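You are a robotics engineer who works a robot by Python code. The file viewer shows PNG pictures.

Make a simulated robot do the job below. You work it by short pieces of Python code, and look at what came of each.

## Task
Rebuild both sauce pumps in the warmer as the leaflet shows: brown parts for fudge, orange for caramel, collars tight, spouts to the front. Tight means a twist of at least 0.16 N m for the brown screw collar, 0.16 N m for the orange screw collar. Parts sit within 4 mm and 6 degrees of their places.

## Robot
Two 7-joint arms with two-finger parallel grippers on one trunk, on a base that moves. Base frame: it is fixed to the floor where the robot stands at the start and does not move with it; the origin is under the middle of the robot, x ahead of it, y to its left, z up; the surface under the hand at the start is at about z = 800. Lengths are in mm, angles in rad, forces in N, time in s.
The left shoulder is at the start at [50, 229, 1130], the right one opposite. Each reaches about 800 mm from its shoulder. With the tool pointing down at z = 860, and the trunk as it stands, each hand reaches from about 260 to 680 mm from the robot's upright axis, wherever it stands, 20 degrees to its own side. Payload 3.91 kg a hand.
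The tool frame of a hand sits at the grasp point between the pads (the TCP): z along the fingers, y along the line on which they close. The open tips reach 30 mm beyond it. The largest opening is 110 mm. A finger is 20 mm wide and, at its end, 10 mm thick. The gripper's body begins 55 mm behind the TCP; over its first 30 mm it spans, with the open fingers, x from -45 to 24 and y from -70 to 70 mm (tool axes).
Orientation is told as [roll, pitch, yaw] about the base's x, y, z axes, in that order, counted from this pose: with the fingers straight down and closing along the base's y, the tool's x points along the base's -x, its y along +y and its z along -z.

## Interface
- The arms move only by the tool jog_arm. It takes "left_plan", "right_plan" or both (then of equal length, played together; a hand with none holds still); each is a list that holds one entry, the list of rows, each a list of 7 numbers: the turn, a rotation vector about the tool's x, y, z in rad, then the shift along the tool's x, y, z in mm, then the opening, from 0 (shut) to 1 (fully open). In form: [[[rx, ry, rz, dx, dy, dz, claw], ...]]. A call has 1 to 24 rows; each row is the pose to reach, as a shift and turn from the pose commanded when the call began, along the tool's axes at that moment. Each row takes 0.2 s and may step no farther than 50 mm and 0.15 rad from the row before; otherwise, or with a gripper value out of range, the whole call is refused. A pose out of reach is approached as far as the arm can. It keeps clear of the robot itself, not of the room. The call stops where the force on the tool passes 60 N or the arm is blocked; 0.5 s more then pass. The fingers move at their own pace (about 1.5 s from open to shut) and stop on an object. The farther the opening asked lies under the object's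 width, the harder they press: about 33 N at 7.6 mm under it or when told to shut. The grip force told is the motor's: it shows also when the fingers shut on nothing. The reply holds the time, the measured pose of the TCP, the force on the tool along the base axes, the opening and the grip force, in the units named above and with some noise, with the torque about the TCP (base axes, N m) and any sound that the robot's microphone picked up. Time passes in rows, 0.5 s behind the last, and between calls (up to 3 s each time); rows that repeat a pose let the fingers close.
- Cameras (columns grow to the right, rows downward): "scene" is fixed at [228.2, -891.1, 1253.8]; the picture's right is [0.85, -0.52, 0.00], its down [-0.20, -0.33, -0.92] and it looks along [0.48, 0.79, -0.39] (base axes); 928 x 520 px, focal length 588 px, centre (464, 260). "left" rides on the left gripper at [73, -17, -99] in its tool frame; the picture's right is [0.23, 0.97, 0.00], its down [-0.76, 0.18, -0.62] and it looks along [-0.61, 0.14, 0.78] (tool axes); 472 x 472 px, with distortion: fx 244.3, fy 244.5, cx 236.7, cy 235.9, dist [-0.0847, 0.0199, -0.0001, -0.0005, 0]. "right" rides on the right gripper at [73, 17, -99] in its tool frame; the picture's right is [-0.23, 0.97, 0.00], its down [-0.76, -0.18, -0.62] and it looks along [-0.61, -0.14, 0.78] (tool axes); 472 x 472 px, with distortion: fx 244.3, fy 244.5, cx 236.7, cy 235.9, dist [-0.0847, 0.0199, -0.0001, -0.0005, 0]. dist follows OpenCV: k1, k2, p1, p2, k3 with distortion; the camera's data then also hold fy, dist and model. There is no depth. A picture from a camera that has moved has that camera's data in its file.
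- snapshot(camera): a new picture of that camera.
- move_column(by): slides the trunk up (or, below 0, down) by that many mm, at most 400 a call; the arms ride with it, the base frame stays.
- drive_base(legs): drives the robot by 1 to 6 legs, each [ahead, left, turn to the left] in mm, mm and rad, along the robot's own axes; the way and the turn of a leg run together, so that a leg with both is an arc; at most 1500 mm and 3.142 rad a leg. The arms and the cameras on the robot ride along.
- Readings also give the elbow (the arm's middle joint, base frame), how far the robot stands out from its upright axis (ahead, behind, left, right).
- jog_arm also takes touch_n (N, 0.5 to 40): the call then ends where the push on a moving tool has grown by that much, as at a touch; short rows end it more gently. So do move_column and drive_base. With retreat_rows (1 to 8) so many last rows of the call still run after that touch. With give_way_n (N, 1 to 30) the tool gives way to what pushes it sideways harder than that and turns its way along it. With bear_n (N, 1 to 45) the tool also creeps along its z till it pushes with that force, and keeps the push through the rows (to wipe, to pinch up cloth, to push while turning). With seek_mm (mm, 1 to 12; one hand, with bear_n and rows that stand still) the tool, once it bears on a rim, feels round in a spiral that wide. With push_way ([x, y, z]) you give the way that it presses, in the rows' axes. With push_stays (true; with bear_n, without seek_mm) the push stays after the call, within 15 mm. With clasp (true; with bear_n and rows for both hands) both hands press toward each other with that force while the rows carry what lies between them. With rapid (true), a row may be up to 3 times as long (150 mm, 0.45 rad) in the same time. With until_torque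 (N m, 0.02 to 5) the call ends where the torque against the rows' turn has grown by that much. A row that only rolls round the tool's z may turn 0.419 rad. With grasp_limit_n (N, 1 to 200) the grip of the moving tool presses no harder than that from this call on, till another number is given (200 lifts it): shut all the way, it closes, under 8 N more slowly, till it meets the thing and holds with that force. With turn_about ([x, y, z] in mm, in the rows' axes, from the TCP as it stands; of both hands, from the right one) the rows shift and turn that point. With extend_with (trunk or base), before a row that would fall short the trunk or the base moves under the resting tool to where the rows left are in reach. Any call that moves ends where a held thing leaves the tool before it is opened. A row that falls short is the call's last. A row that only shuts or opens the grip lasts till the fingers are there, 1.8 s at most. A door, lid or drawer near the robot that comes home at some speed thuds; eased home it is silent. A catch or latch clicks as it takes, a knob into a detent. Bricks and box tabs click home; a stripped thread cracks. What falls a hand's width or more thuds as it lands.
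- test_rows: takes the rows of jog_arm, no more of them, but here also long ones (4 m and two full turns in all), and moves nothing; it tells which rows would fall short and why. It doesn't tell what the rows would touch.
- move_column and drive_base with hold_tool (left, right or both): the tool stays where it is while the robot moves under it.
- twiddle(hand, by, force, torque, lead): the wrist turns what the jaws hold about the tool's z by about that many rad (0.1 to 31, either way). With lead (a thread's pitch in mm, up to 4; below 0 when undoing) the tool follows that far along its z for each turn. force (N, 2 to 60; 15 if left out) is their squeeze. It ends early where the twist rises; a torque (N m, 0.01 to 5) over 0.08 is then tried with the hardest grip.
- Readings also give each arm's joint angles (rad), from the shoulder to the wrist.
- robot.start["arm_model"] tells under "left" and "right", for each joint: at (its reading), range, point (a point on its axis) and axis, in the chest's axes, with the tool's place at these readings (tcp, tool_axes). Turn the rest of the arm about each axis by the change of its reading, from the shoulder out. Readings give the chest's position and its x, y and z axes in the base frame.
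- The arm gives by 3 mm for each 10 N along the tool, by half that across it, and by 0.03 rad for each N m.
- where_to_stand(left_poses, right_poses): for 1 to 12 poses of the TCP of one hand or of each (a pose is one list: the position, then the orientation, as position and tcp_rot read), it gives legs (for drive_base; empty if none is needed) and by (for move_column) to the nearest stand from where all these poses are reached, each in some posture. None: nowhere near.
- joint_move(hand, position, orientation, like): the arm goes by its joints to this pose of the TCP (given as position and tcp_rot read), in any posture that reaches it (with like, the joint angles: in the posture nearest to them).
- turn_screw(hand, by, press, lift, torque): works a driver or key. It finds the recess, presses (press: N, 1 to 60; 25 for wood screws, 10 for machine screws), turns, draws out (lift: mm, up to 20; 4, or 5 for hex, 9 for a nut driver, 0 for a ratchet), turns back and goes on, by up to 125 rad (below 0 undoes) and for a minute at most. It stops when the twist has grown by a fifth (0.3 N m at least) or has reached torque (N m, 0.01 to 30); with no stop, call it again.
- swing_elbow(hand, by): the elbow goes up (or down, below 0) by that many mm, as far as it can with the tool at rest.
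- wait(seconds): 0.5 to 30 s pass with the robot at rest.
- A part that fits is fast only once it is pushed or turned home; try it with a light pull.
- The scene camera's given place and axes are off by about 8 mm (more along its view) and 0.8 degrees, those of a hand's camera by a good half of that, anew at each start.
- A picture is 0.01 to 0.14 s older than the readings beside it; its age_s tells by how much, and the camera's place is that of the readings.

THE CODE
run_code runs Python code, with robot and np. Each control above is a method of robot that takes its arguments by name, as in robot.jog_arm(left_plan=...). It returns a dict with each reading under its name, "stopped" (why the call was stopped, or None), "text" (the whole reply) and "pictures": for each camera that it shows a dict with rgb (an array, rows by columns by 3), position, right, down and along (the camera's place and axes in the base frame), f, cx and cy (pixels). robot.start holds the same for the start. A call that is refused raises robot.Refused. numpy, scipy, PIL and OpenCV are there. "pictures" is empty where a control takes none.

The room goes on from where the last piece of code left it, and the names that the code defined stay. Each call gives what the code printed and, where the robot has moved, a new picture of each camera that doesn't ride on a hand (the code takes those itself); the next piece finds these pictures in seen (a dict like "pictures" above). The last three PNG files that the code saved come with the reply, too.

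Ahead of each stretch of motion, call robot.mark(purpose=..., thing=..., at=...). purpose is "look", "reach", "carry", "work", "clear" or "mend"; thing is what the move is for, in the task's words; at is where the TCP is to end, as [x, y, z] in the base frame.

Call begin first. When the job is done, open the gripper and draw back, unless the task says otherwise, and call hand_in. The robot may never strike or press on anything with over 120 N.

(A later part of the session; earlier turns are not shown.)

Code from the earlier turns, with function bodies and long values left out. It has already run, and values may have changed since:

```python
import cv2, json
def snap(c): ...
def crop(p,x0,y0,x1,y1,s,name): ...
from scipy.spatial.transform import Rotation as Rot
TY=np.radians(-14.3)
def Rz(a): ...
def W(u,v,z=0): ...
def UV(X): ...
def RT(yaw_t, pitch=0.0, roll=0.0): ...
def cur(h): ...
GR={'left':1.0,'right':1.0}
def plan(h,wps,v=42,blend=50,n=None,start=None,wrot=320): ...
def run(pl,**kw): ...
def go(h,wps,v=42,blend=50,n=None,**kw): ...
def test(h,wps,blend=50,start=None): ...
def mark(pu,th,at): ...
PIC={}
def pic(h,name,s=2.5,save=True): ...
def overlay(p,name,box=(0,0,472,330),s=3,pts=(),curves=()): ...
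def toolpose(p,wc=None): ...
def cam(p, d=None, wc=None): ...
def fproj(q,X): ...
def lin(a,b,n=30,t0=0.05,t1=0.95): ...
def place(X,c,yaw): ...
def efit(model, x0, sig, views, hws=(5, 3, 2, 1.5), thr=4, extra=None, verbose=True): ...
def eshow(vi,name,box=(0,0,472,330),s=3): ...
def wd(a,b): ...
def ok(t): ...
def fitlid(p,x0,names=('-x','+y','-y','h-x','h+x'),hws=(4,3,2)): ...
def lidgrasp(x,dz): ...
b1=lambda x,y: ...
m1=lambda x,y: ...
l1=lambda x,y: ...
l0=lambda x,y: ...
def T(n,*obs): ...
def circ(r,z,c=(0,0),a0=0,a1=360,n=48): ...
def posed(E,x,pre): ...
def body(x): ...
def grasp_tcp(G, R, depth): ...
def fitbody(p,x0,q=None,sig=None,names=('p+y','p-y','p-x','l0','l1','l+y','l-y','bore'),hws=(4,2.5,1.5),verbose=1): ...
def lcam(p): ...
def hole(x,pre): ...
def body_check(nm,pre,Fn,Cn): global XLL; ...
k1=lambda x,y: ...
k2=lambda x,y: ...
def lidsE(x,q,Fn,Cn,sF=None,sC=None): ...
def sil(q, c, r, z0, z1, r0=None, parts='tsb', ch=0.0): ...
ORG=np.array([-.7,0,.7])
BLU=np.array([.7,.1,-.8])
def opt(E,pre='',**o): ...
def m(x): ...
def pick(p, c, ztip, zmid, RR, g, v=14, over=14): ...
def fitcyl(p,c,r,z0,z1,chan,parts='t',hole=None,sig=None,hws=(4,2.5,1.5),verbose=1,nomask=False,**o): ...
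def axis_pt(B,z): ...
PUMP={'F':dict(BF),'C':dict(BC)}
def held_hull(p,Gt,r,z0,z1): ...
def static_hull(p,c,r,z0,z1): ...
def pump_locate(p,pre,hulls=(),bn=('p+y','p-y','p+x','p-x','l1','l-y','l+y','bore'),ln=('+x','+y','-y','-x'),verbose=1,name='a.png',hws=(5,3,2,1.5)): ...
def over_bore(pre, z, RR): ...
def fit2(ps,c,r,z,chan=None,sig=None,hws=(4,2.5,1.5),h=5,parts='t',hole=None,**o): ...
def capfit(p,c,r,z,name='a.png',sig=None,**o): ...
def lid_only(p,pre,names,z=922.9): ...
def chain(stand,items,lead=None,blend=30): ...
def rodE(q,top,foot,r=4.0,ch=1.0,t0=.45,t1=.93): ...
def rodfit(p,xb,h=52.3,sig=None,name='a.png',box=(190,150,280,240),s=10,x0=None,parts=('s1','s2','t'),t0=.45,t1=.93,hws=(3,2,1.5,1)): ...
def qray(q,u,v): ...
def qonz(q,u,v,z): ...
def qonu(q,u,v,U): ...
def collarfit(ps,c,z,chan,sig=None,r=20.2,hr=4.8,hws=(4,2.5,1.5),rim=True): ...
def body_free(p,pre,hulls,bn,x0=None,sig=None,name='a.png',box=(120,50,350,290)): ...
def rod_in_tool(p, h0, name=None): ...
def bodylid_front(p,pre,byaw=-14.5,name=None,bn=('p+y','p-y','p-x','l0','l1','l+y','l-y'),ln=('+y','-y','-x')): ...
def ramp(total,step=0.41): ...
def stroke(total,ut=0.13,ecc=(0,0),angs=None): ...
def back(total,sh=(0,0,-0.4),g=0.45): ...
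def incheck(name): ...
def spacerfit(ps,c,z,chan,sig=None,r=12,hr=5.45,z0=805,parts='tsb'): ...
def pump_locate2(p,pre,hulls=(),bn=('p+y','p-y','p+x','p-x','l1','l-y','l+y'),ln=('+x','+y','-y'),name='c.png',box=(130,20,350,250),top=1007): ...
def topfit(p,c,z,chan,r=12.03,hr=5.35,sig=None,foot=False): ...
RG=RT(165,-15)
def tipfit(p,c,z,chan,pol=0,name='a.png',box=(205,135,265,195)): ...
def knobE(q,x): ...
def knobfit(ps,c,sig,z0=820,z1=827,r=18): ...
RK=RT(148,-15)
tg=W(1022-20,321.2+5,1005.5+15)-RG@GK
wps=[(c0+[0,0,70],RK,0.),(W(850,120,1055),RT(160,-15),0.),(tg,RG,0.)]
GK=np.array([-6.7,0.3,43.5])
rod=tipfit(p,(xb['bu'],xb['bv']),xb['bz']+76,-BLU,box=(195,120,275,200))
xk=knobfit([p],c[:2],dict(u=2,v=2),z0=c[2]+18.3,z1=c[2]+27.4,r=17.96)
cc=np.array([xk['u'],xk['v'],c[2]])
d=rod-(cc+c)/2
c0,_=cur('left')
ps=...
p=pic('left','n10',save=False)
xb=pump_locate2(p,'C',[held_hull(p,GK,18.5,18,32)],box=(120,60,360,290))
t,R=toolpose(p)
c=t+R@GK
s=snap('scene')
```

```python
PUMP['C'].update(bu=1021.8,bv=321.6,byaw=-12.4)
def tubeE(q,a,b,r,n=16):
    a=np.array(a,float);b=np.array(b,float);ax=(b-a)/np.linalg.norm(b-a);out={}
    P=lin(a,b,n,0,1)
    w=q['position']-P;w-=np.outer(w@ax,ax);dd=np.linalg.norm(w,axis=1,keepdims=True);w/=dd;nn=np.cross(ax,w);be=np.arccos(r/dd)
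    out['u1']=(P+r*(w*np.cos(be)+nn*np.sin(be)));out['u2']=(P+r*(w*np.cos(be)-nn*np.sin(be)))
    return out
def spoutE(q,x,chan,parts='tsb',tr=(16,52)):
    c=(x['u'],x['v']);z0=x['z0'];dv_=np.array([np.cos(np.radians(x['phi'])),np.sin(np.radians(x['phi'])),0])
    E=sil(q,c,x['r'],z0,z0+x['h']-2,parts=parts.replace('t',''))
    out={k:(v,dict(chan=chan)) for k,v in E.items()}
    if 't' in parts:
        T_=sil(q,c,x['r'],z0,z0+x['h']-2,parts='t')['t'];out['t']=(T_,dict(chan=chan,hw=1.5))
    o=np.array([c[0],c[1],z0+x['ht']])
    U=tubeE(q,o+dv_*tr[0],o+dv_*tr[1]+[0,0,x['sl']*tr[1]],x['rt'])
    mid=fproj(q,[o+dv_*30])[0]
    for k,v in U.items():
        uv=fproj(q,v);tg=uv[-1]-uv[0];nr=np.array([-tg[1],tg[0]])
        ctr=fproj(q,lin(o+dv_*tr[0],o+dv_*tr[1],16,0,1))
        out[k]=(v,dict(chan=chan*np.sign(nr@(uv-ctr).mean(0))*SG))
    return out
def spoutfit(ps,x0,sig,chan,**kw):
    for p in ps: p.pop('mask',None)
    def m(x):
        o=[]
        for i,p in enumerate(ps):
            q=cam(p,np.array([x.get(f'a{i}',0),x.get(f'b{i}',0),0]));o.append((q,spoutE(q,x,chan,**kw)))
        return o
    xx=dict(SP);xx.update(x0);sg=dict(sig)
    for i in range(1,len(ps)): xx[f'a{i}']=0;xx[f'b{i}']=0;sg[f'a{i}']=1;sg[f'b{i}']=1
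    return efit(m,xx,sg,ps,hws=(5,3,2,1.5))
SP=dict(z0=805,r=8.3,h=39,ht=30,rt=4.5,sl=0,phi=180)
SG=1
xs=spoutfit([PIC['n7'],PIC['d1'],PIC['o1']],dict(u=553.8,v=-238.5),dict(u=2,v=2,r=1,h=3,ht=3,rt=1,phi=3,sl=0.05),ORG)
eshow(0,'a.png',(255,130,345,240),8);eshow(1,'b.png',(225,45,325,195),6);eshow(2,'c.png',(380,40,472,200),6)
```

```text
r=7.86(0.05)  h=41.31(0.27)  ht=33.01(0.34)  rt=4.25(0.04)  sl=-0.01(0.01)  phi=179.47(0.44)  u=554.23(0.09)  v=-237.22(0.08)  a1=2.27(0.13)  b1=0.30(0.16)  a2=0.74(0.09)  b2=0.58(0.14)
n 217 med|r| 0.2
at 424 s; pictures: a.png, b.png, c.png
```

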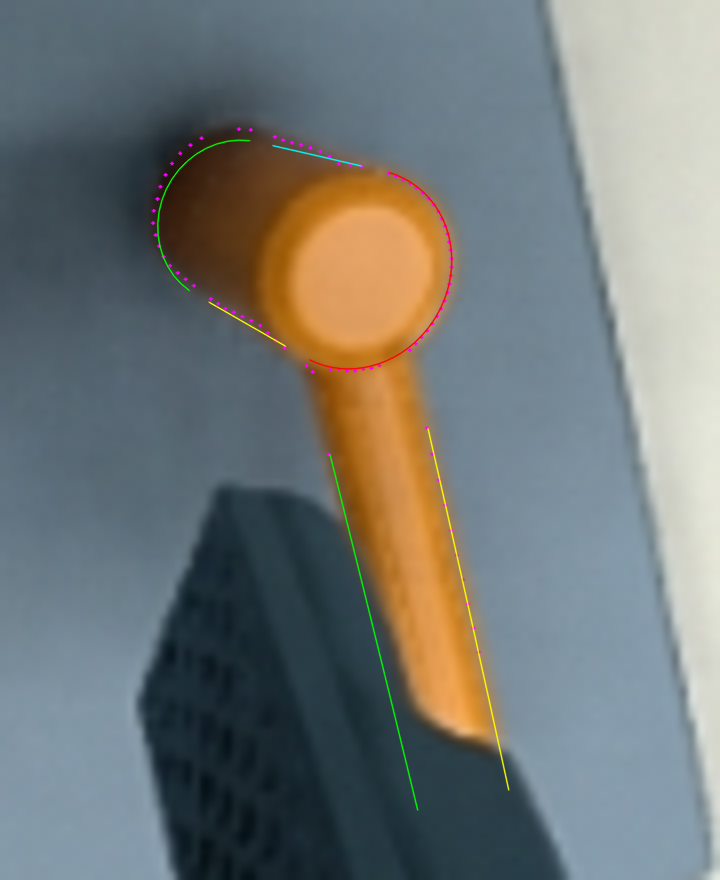

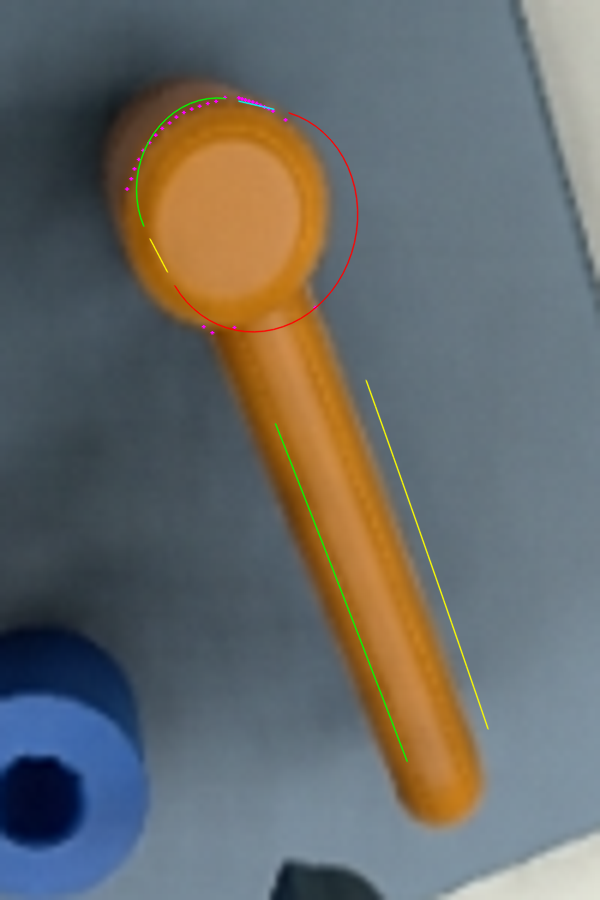

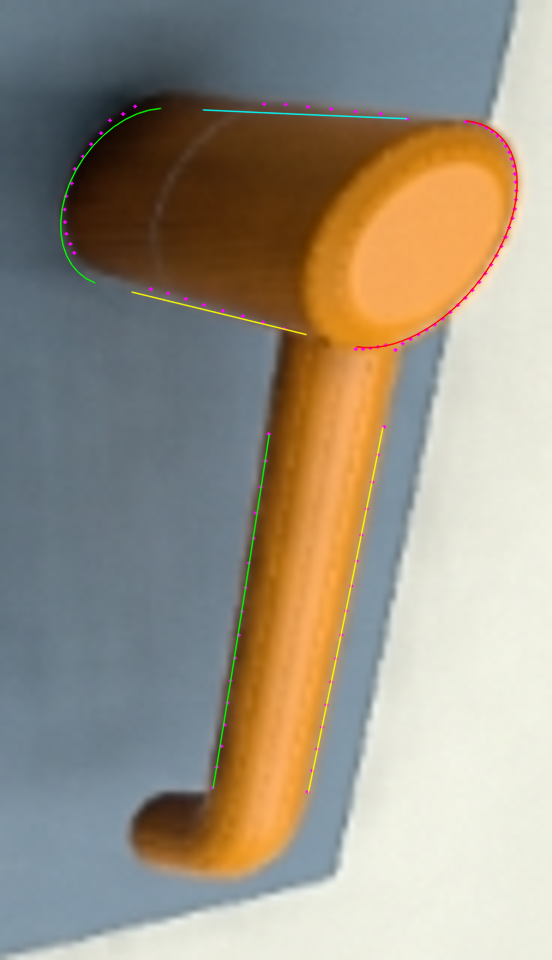

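```python
def spoutR(x):
    return Rz(np.radians(x['phi']))@Rot.from_euler('xy',[x['lr'],x['lf']],degrees=True).as_matrix()   # x: tube, z: column; lf>0 leans to the tube
def outw(q,P,ctr):
    uv=fproj(q,P);tg=np.gradient(uv,axis=0);nr=np.c_[-tg[:,1],tg[:,0]];return np.sign(((uv-fproj(q,ctr))*nr).sum())
def spoutE(q,x,chan,parts=('b','c','f','u','t'),tr=(14,52),cz=(3,36),nomask=False):
    Rs=spoutR(x);o=np.array([x['u'],x['v'],x['z0']]);L=lambda P:o+np.atleast_2d(P)@Rs.T;out={}
    cl=Rs.T@(q['position']-o);a=np.degrees(np.arctan2(cl[1],cl[0]));b=np.degrees(np.arccos(min(x['r']/np.hypot(*cl[:2]),1)))
    def add(k,P,ctr,**o_): out[k]=(P,dict(chan=chan*outw(q,P,ctr),nomask=nomask,**o_))
    if 'b' in parts and b>15: add('b',L(circ(x['r'],0,(0,0),a-b+5,a+b-5,20)),L([0,0,0]))
    if 'c' in parts and b>15:
        for k,P in tubeE(q,L([0,0,cz[0]])[0],L([0,0,cz[1]])[0],x['r']).items(): add('c'+k,P,L(lin((0,0,cz[0]),(0,0,cz[1]),16,0,1)))
    if 'u' in parts:
        A,B_=(tr[0],0,x['ht']),(tr[1],0,x['ht'])
        for k,P in tubeE(q,L(A)[0],L(B_)[0],x['rt']).items(): add(k,P,L(lin(A,B_,16,0,1)))
    if 't' in parts:
        an=np.linspace(a+b+3,a+357-b,40);an=an[np.abs((an+180)%360-180)>50]
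        for i,seg_ in enumerate(np.split(an,np.where(np.diff(an)>15)[0]+1)):
            if len(seg_)>2: add(f't{i}',L(np.c_[x['r']*np.cos(np.radians(seg_)),x['r']*np.sin(np.radians(seg_)),seg_*0+x['h']-2]),L([0,0,x['h']-2]))
    if 'f' in parts: out['f']=(L(circ(x['rf'],x['h'],n=30)),dict(pol=-1,thr=2,hw=2,nomask=nomask))
    return out
def spoutfit(ps,x0,sig,chan,hws=(6,4,2,1.5),**kw):
    for p in ps: p.pop('mask',None)
    xx=dict(SP);xx.update(x0);sg=dict(sig);cache={}
    def m(x):
        o=[]
        for i,p in enumerate(ps):
            q=cam(p,np.array([x.get(f'a{i}',0),x.get(f'b{i}',0),0]))
            if i not in cache: cache[i]={k:len(v[0]) for k,v in spoutE(q,xx,chan,**kw).items()}
            E=spoutE(q,x,chan,**kw)
            E={k:((v[0][np.round(np.linspace(0,len(v[0])-1,cache[i][k])).astype(int)] if len(v[0])!=cache[i][k] else v[0]),v[1]) for k,v in E.items() if k in cache[i]}
            o.append((q,E))
        return o
    for i in range(1,len(ps)): xx.setdefault(f'a{i}',0);xx.setdefault(f'b{i}',0);sg[f'a{i}']=2;sg[f'b{i}']=2
    return efit(m,xx,sg,ps,hws=hws)
SP=dict(z0=805,r=8.0,h=41,ht=33,rt=4.25,rf=5.8,phi=179.5,lf=2,lr=0)
xs=spoutfit([PIC['n7'],PIC['d1'],PIC['o1']],dict(u=555,v=-237.5,b1=-2.5),dict(u=2,v=2,r=1,h=3,ht=3,rt=1,phi=3,lf=3,lr=2,rf=1),ORG,parts=('b','c','f','u'))
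eshow(0,'a.png',(255,130,345,240),8);eshow(1,'b.png',(225,45,325,195),6);eshow(2,'c.png',(380,40,472,200),6)
```

```text
r=7.96(0.03)  h=40.34(0.23)  ht=32.87(0.21)  rt=4.31(0.03)  rf=5.64(0.03)  phi=179.96(0.10)  lf=2.16(0.11)  lr=0.13(0.15)  u=555.31(0.08)  v=-237.27(0.08)  b1=-1.83(0.08)  a1=0.50(0.08)  a2=0.81(0.07)  b2=1.05(0.10)
n 319 med|r| 0.1
at 424 s; pictures: a.png, b.png, c.png
```

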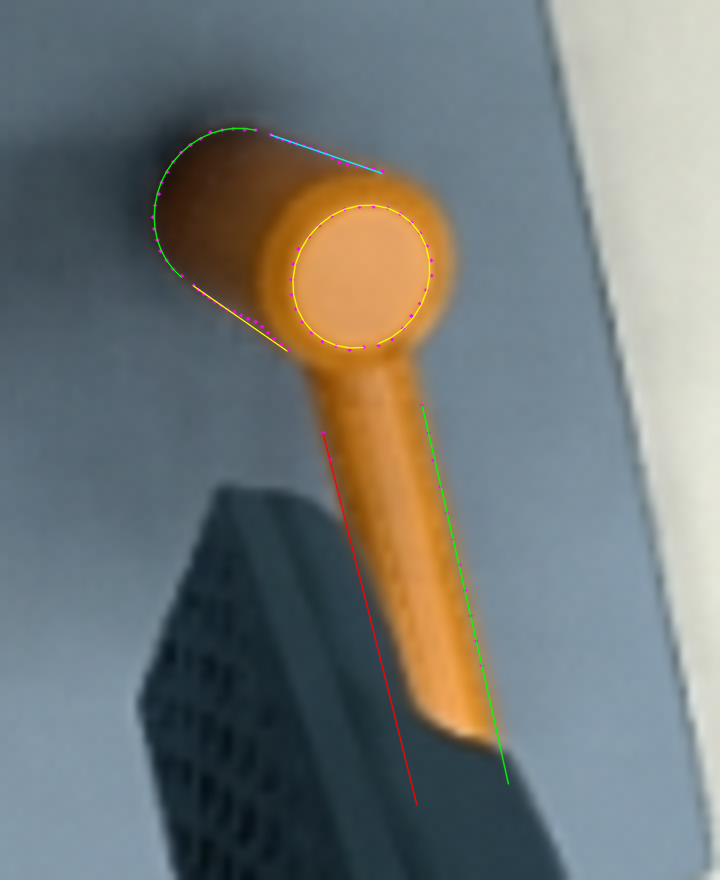

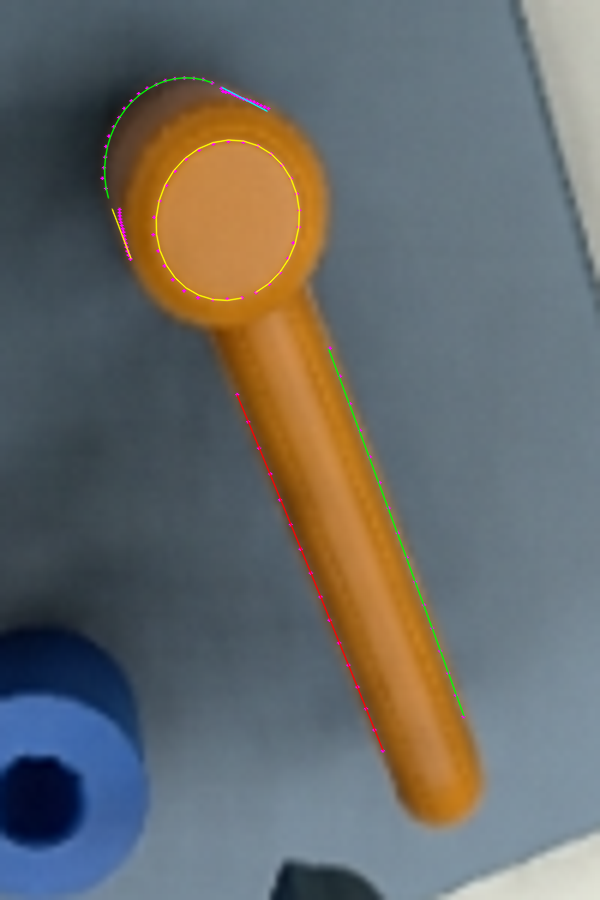

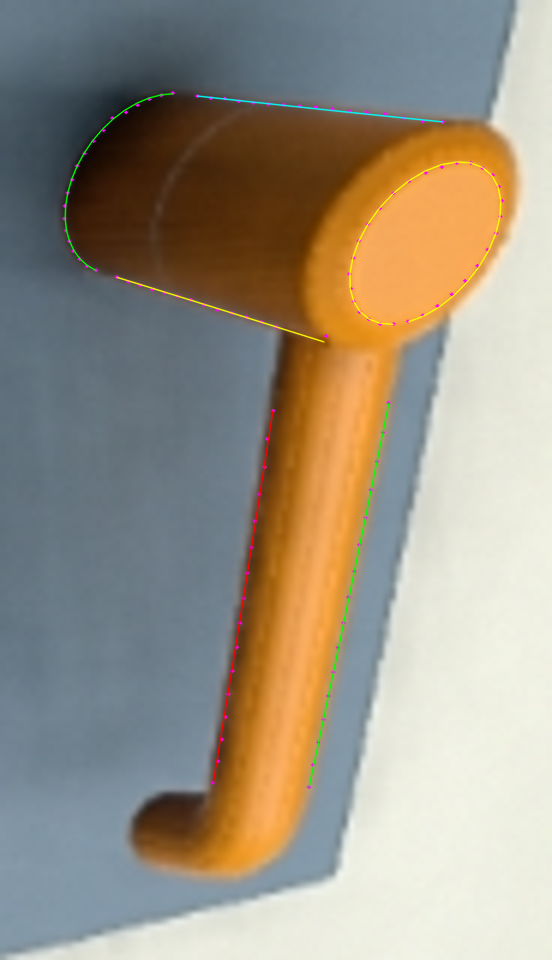

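```python
SP.update(r=7.96,h=40.3,ht=32.9,rt=4.3,rf=5.64,phi=180,lf=2.16,lr=0)
RS=RT(180,-15);c0,R0=cur('left')
hv=W(*grasp_tcp((553.5,-237.8,868),RS,30))
GR['left']=0.46
wps=[(c0+W(-10,2.7,45),R0,0.46),(W(850,110,1035),RT(172,-15),0.36),(hv+[0,0,30],RS,0.29),(hv,RS,0.29)]
r=test('left',wps+[(hv-[0,0,48],RS,0.29)],blend=35)
if r['text'].startswith('every'):
    mark('clear','knob for the caramel pump',wps[0][0])
    r=run({'left':[(c0,R0,0.46)]})
    mark('reach','orange spout',hv-[0,0,48])
    r=go('left',wps,blend=35)
    p=pic('left','t1',save=False)
    xs=spoutfit([p],dict(u=555.3,v=-237.6),dict(u=3,v=3,phi=2,lf=0.5,lr=0.5),ORG,parts=('b','c','f','u'))
    eshow(0,'a.png',(170,130,300,290),6)
```

```text
23 every row is in reach
left uvz [1016.8  324.7 1035.4] rpy [ -0.2  15.  165. ] F [ 0.7 -0.4  0.3] M [0.01, 0.01, 0.02] w 50.5 gf 0.0 q [1.3, 2.42, -1.41, 1.13, -1.4, 1.38, 0.05] elb [ 677.8  407.6 1193.4]
  t 424.7 stopped None {'left_mean force': [0.06, -0.31, 0.86], 'right_mean force': [-0.54, -0.12, -0.1], "left joints allow a turn about the tool's z of": [2.967, -2.967]}
left uvz [ 543.2 -236.4  901.3] rpy [  0.3  14.8 180. ] F [ 0.1  0.7 -0.2] M [0.01, -0.01, -0.02] w 31.5 gf 0.1 q [1.22, 0.89, -1.24, 1.67, -1.98, 1.81, 2.28] elb [ 682.3   -1.6 1065.1]
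  t 429.5 stopped None {"left joints allow a turn about the tool's z of": [5.236, -0.698]}
t1 mount [ 73.6 -16.9 -95.6]
phi=179.84(0.16)  lf=1.94(0.21)  lr=-0.15(0.21)  u=554.88(0.11)  v=-236.60(0.10)
n 114 med|r| 0.08
at 430 s; pictures: scene, a.png
```

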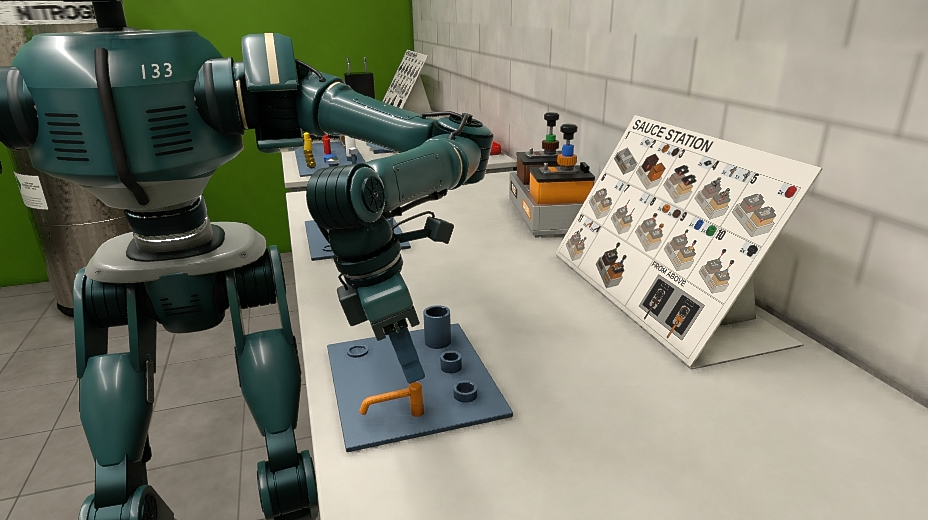

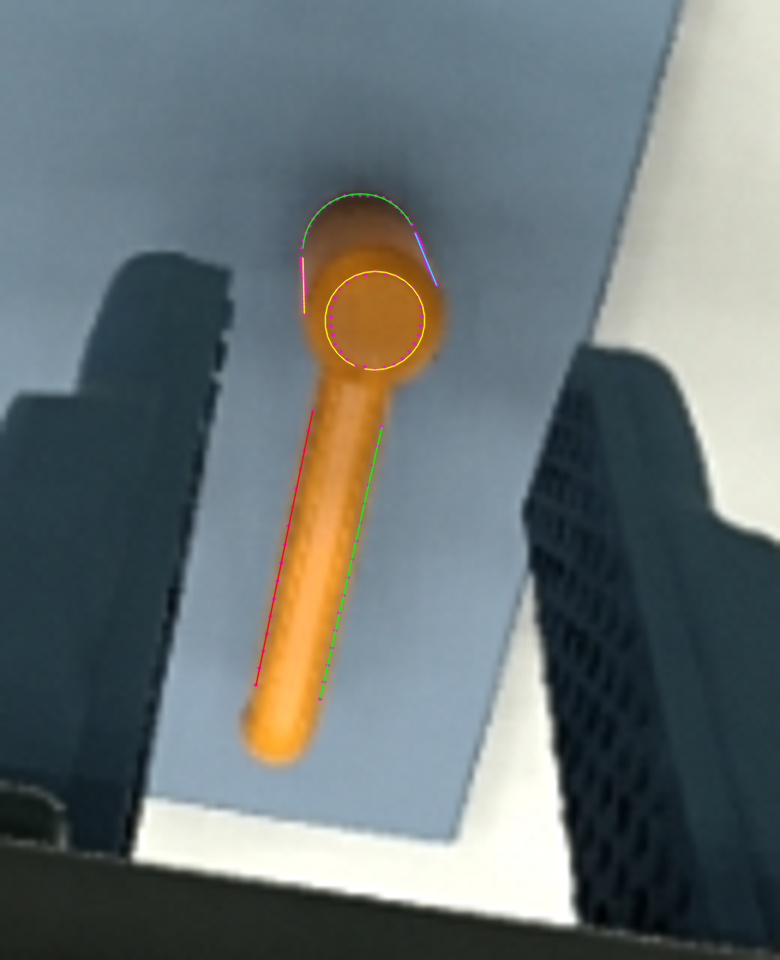

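```python
cm=np.array([xs['u'],xs['v'],805])+spoutR(xs)@[0,0,27]
r=pick(p,cm[:2],820,832,RS,0.27,v=16)
p=pic('left','t2',save=False)
xs=spoutfit([p],{k:xs[k] for k in ('u','v','phi','lf')},dict(u=2,v=2,phi=3,lf=1.5,lr=1),ORG,parts=('b','c','f','u'),tr=(12,45))
eshow(0,'a.png',(180,150,290,290),7)
def inhand(p,x):
    t,R=toolpose(p);return R.T@(np.array([x['u'],x['v'],x['z0']])-t),R.T@spoutR(x)
GT,GRt=inhand(p,xs);print(GT,Rot.from_matrix(GRt).as_euler('xyz',degrees=True))
```

```text
left uvz [ 548.7 -235.4  848.7] rpy [ -0.2  14.7 179.9] F [0.2 2.8 0.2] M [0.07, 0.01, 0.02] w 15.0 gf 33.1 q [1.14, 0.87, -1.27, 1.61, -2.04, 1.71, 2.27] elb [ 680.1    0.5 1047.4]
  t 431.7 stopped None {"left joints allow a turn about the tool's z of": [5.236, -0.698]}
t2 mount [ 73.7 -15.5 -98.6]
phi=181.42(0.32)  lf=1.03(0.27)  lr=0.06(0.33)  u=554.90(0.11)  v=-236.31(0.18)
n 37 med|r| 0.09
[-5.6  0.3 43.5] [179.9  13.8 178.5]
at 432 s; pictures: scene, a.png
```

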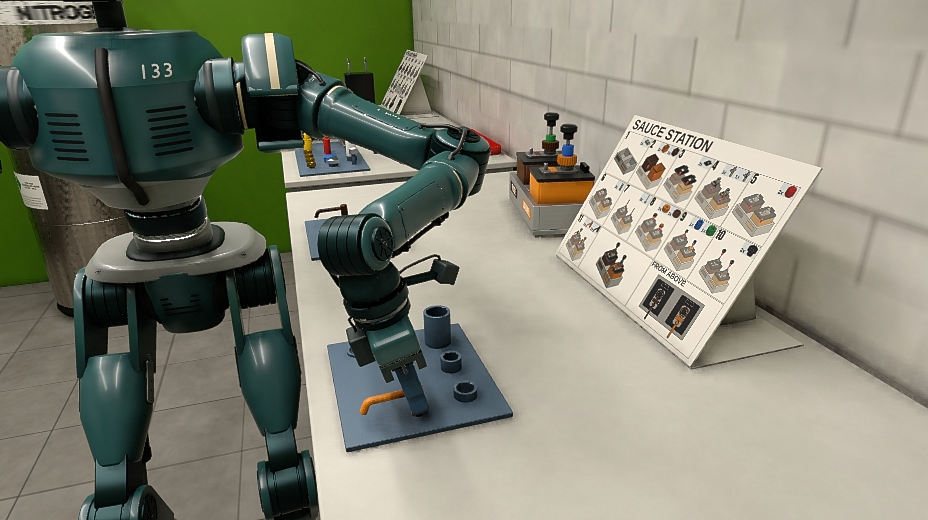

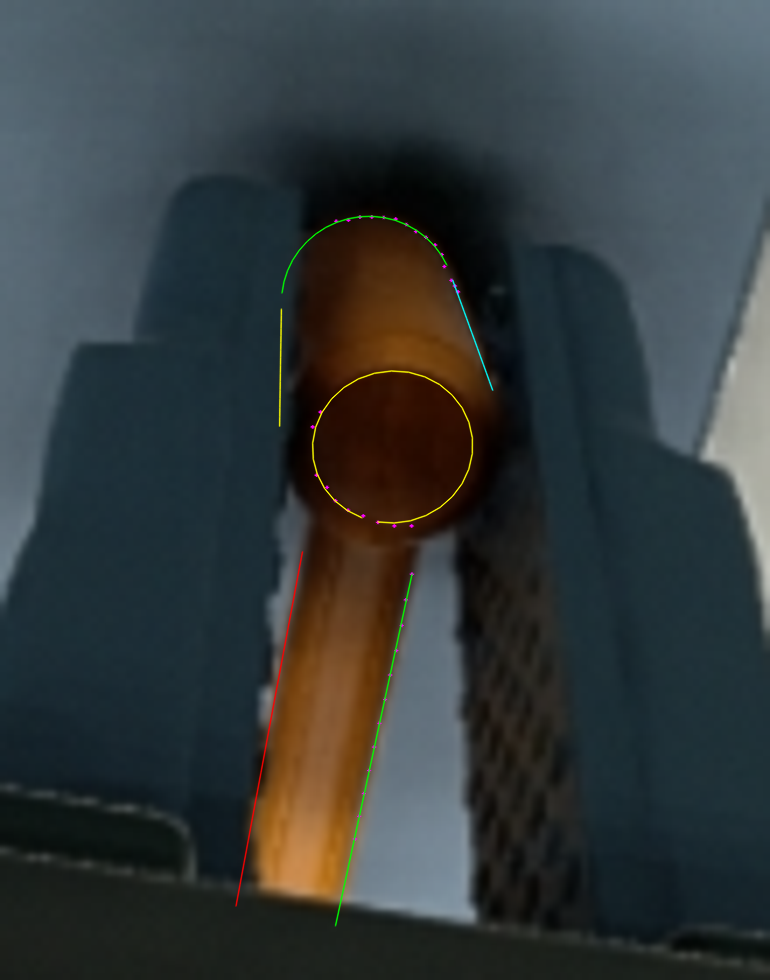

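```python
xs.update(phi=181.0,lf=1.5);GT,GRt=inhand(p,xs)
def pinpos(B): return place([[-46,0,0]],(B['bu'],B['bv'],B['bz']),B['byaw'])[0]
def spout_pose(foot,phi,GT,GRt):
    Rh=Rz(TY)@Rz(np.radians(phi))@GRt.T
    return W(*foot)-Rh@GT,Rh
B=PUMP['C'];pin=pinpos(B);print(pin)
tg,RH=spout_pose(pin+np.r_[wd(-8,0),13+14],168.2,GT,GRt);print(UV(tg))
c0,R0=cur('left')
wps=[(c0+[0,0,80],R0,0.),(W(840,130,1025),RH,0.),(tg+W(-25,-8,18),RH,0.),(tg,RH,0.)]
r=test('left',wps+[(tg+W(8,-2,-28),RH,0.)],blend=40)
if r['text'].startswith('every'):
    mark('carry','orange spout',tg+W(8,-2,-27))
    ps=plan('left',wps,42,40)
    r=run({'left':[(c0+[0,0,5],R0,0.)]+ps})
    p=pic('left','t3')
```

```text
[976.9 331.5 929.7]
[ 964.6  334.1 1000.4]
22 every row is in reach
left uvz [ 965.1  333.  1000.6] rpy [ -0.3  13.5 167.2] F [0.4 0.6 0.5] M [0.04, 0.01, -0.02] w 15.0 gf 33.1 q [1.78, 2.52, -1.3, 1.42, -1.86, 1.7, 0.17] elb [ 656.4  435.5 1085.2]
  t 436.6 stopped None {"left joints allow a turn about the tool's z of": [3.142, -2.967]}
t3 mount [ 73.9 -16.6 -98.5]
at 437 s; pictures: scene, t3.png
```

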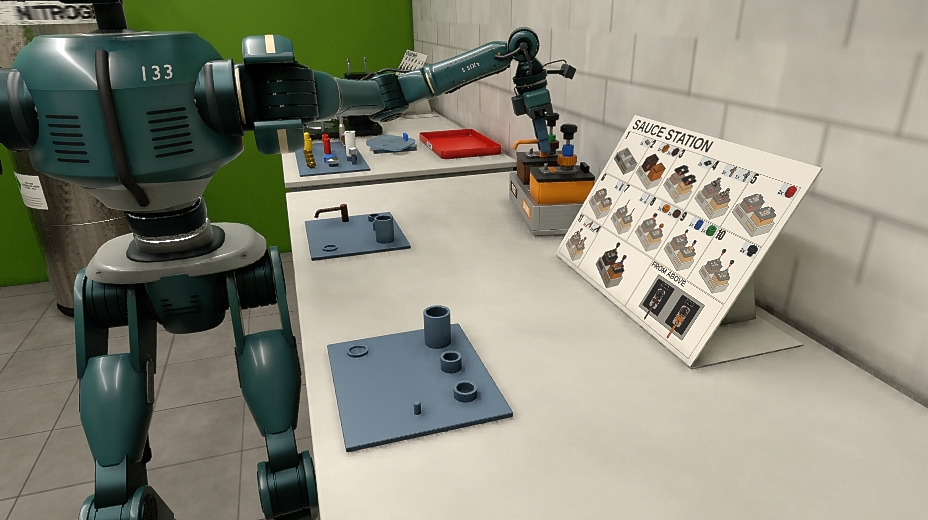

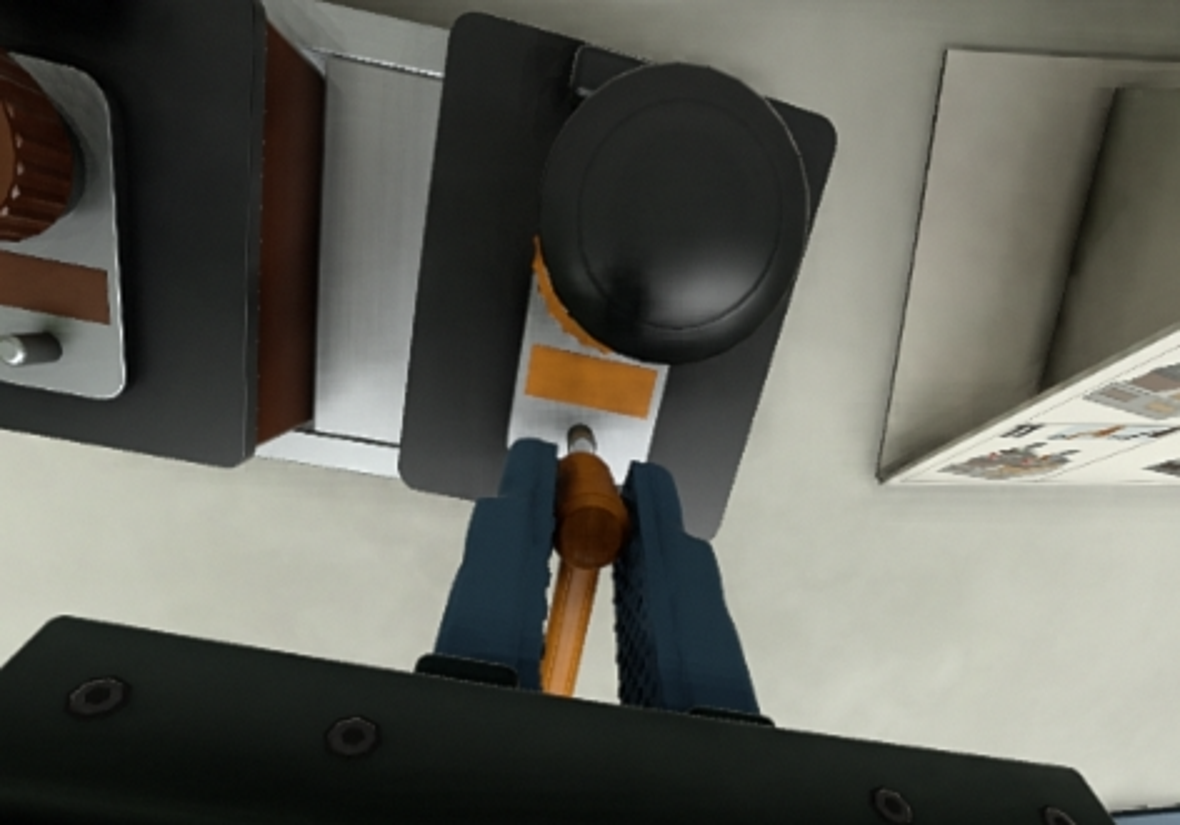

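```python
def held_spout(p,GT,GRt):
    t,R=toolpose(p);o=t+R@GT;Rs=R@GRt
    e=Rot.from_matrix(Rs).as_euler('xyz',degrees=True)
    return dict(u=o[0],v=o[1],z0=o[2],phi=e[2]%360,lf=e[1],lr=e[0])
def spout_hull(p,x):
    Rs=spoutR(x);o=np.array([x['u'],x['v'],x['z0']]);q=cam(p)
    A=o+np.vstack([circ(8.5,0,n=16),circ(8.5,41,n=16)])@Rs.T
    B_=o+np.array([(a,b,z) for a in (0,70) for b in (-5,5) for z in (28,38)])@Rs.T
    return [cv2.convexHull(fproj(q,X).astype(np.float32))[:,0] for X in (A,B_)]
def pin_locate(p,pre,x,name='c.png',box=(140,0,350,240)):
    B=PUMP[pre];kh=static_hull(p,(B['bu'],B['bv']),20,1008,1025)
    return pump_locate2(p,pre,spout_hull(p,x)+[kh],bn=('p+y','p-y','l0','l1','l-y','l+y'),ln=('+x','+y','-y','-x'),name=name,box=box)
x0=held_spout(p,GT,GRt);print(x0)
xb=pin_locate(p,'C',x0)
xs=spoutfit([p],x0,dict(u=1.5,v=1.5,phi=2,lf=1.5,lr=1),ORG,parts=('b','c','t','u'),tr=(12,42),hws=(3,2,1.5),nomask=False)
eshow(0,'a.png',(190,155,280,285),8)
pin=pinpos(xb);print(pin,pin+[0,0,13]-[xs['u'],xs['v'],xs['z0']])
q=cam(p);overlay(p,'b.png',(205,155,260,210),16,curves=[fproj(q,circ(4,pin[2],pin[:2])),fproj(q,circ(4,pin[2]+12,pin[:2]))])
```

```text
{'u': np.float64(970.0755007140348), 'v': np.float64(331.5813460394697), 'z0': np.float64(956.8030003169285), 'phi': np.float64(168.1729235733768), 'lf': np.float64(0.2466259043433187), 'lr': np.float64(-0.03460686412977879)}
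bu=1021.31(0.09)  bv=321.31(0.15)  bz=930.00(0.25)  byaw=-12.13(0.26)  lu=1010.29(0.12)  lv=323.65(0.06)  lz=923.40(0.20)  lyaw=-12.93(0.11)
n 127 med|r| 0.1
phi=168.92(0.53)  lf=0.04(1.43)  lr=-0.20(0.51)  u=970.03(0.14)  v=331.84(0.17)
n 28 med|r| 0.05
[976.3 331.  930. ] [  6.3  -0.9 -13.8]
at 437 s; pictures: c.png, a.png, b.png
```

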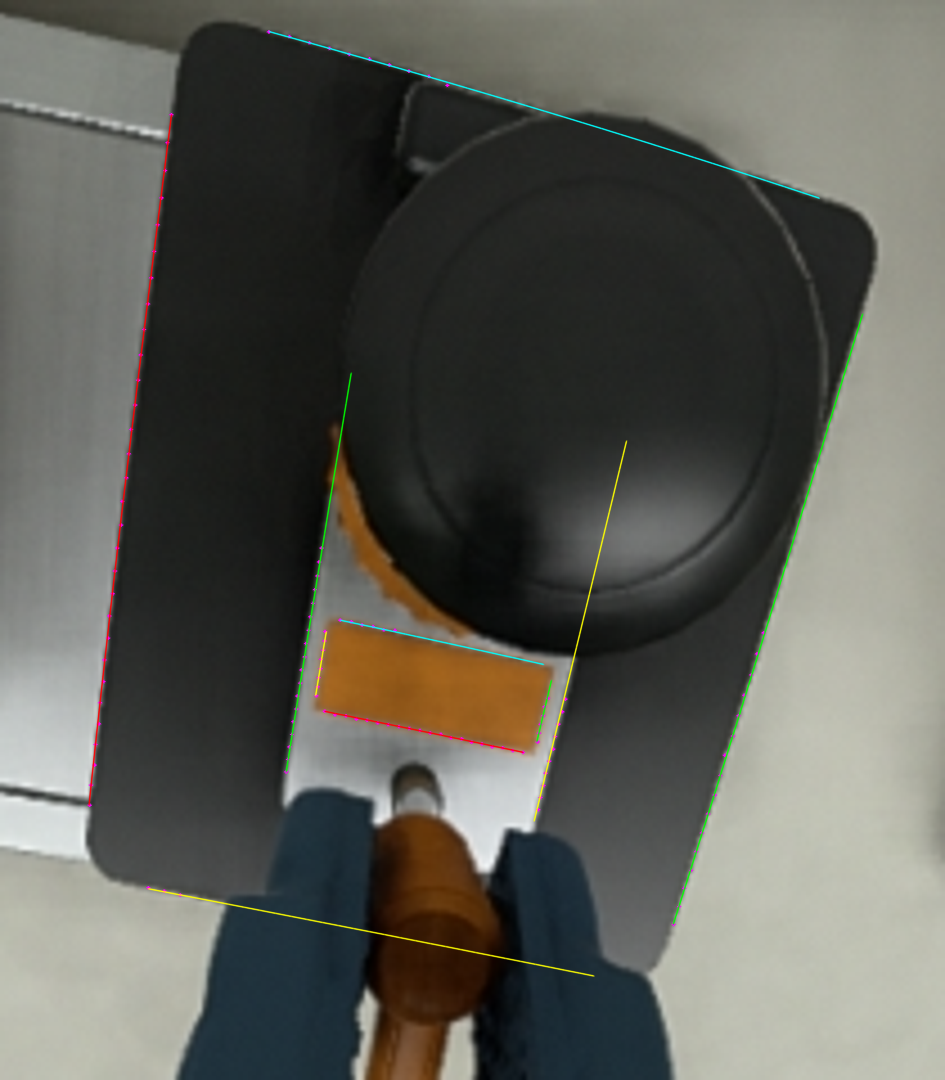

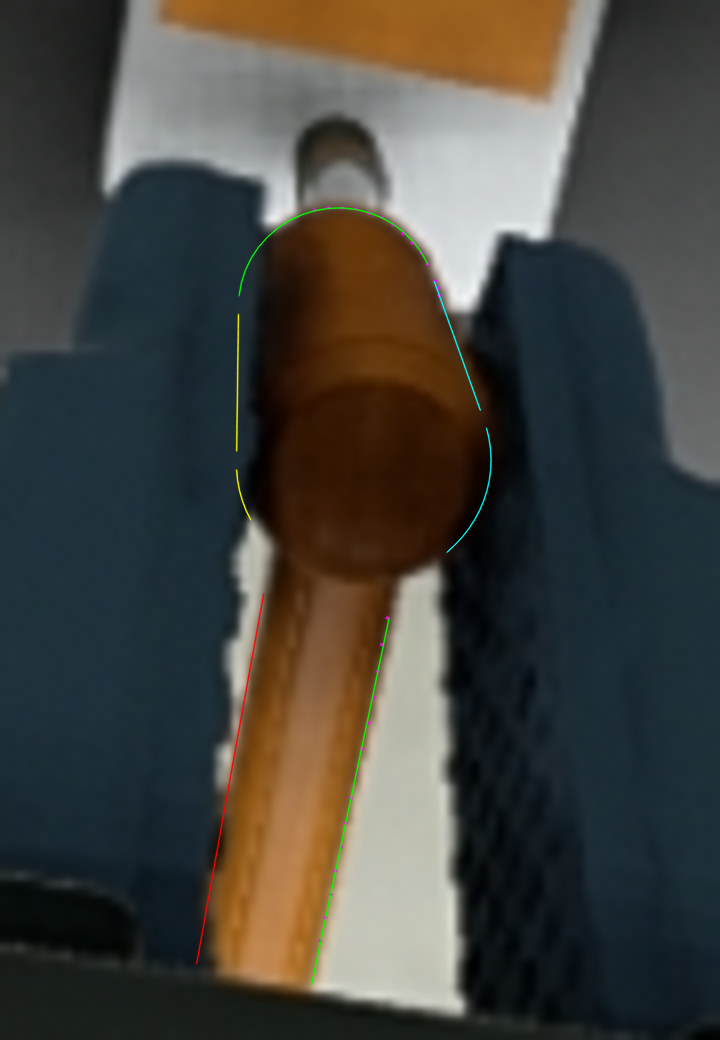

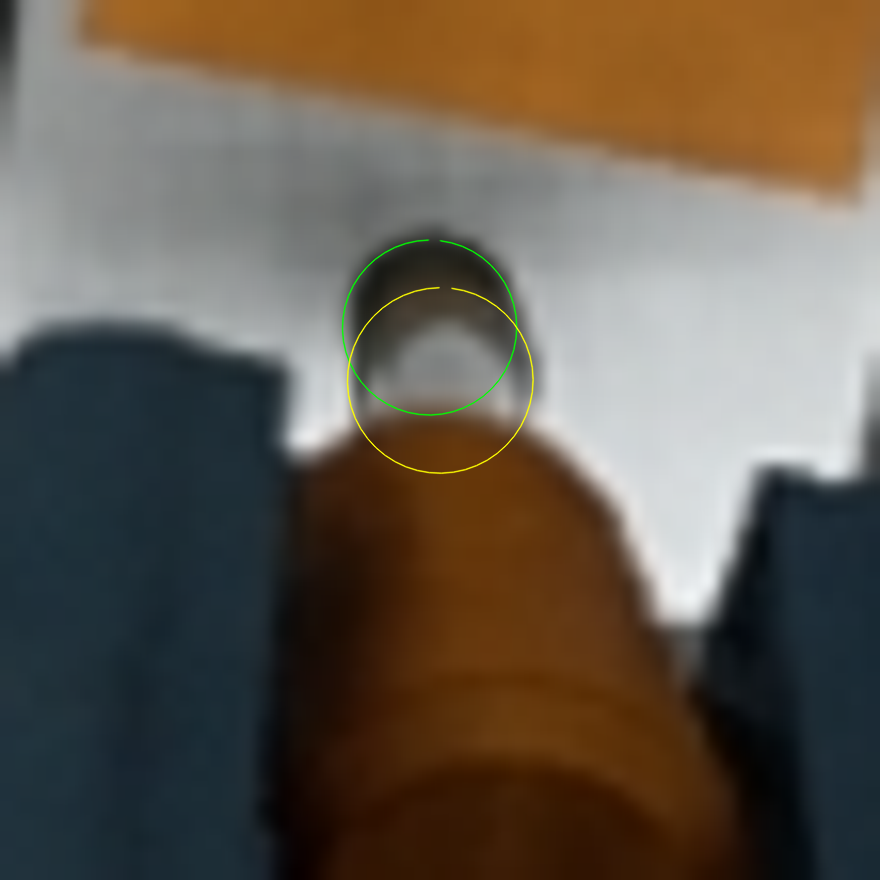

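```python
d=np.array([6.5,-1.1]);c0,_=cur('left');RH2=Rz(np.radians(-0.4))@RH
ps=[(c0+W(d[0],d[1],-z),RH2,0.) for z in (5,11,17,23,30)]
r=run({'left':ps},touch_n=6)
p=pic('left','t4',save=False)
x0=held_spout(p,GT,GRt)
xb=pin_locate(p,'C',x0,box=(120,0,380,280))
pin=pinpos(xb);print('foot - pin base',np.array([x0['u'],x0['v'],x0['z0']])-pin,x0['phi'])
s=snap('scene');crop(s,505,105,595,190,9,'b.png')
```

```text
left uvz [971.7 330.8 983.6] rpy [ -0.3  13.6 166.6] F [-0.2  0.7  1. ] M [0.01, 0.03, -0.02] w 15.0 gf 33.0 q [1.8, 2.52, -1.35, 1.39, -1.87, 1.65, 0.16] elb [ 656.4  429.6 1077.4]
  t 438.4 stopped stopped in row 5 (left hand): the force on the tool changed by as much as was asked; the commanded pose now lies on the row's line, as far along as the tool got {"left joints allow a turn about the tool's z of": [3.142, -2.967], 'stopped in row 5 (left hand)': "the force on the tool changed by as much as was asked; the commanded pose now lies on the row's line, as far along as the tool got"}
t4 mount [ 73.6 -16.8 -98.7]
bu=1021.51(0.20)  bv=321.22(0.25)  bz=929.94(0.28)  byaw=-12.22(0.43)  lu=1010.43(0.12)  lv=323.70(0.06)  lz=923.42(0.20)  lyaw=-12.96(0.11)
n 79 med|r| 0.1
foot - pin base [ 0.1 -1.5  9.9] 167.6357186750527
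at 438 s; pictures: scene, c.png, b.png
```

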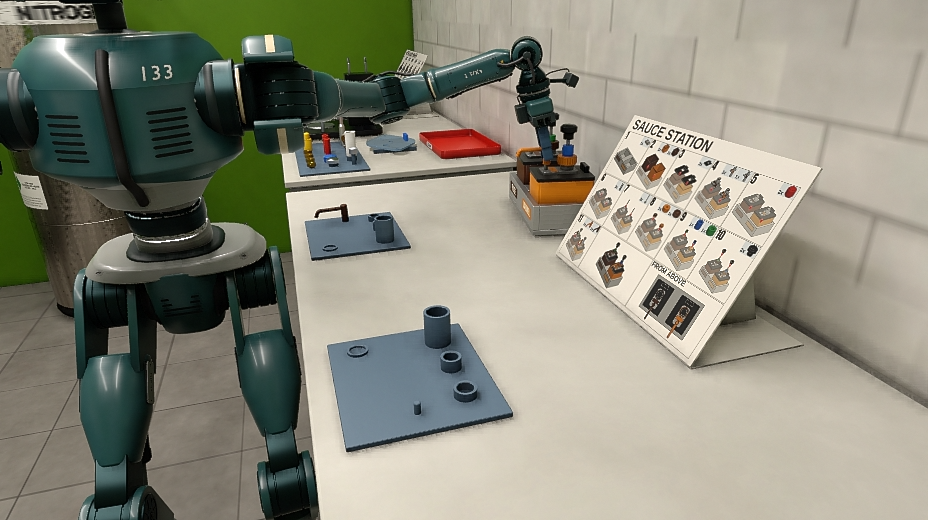

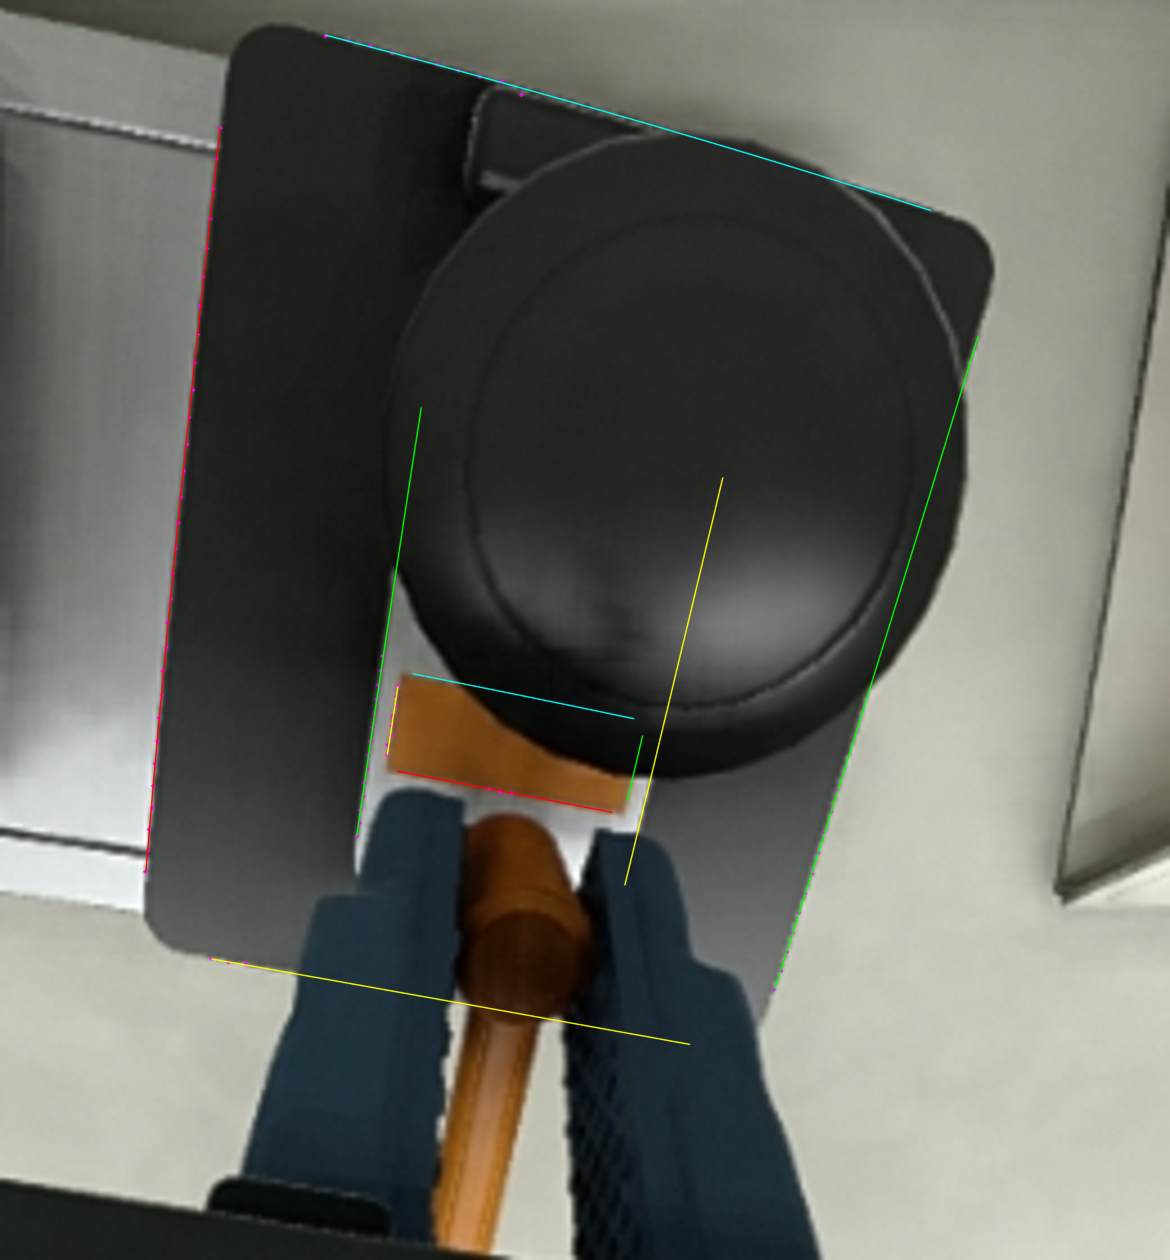

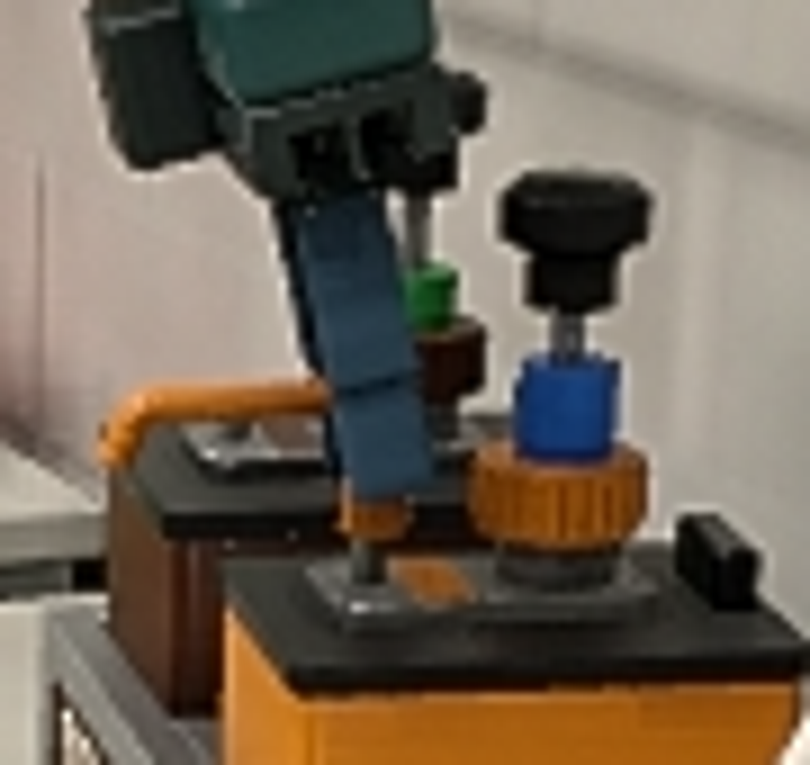

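```python
c0,_=cur('left');RH2=Rz(np.radians(0.1))@RH
d=np.array([0.1,1.7])
ps=[(c0+W(d[0],d[1],-z),RH2,0.) for z in (-0.3,3,8,13)]
r=run({'left':ps},touch_n=7)
p=pic('left','t5',save=False)
x0=held_spout(p,GT,GRt)
xb=pin_locate(p,'C',x0,box=(120,0,380,280))
pin=pinpos(xb);print('foot - pin base',np.array([x0['u'],x0['v'],x0['z0']])-pin,x0['phi'])
s=snap('scene');crop(s,505,105,595,190,9,'b.png')
```

```text
left uvz [971.5 331.7 971.7] rpy [  0.1  13.4 167.3] F [-0.4 -0.   2.5] M [-0.02, -0.24, 0.02] w 15.0 gf 32.6 q [1.81, 2.52, -1.38, 1.4, -1.87, 1.63, 0.16] elb [ 656.2  436.  1074.1]
  t 439.6 stopped None {"left joints allow a turn about the tool's z of": [3.142, -2.967], 'heard': 'snap'}
t5 mount [ 73.9 -17.2 -98. ]
bu=1022.76(0.50)  bv=320.98(0.26)  bz=929.99(0.29)  byaw=-12.04(0.43)  lu=1011.06(0.13)  lv=323.49(0.06)  lz=923.49(0.21)  lyaw=-12.72(0.10)
n 65 med|r| 0.1
foot - pin base [-1.3 -0.2 -2.3] 168.20414312270162
at 440 s; pictures: scene, c.png, b.png
```

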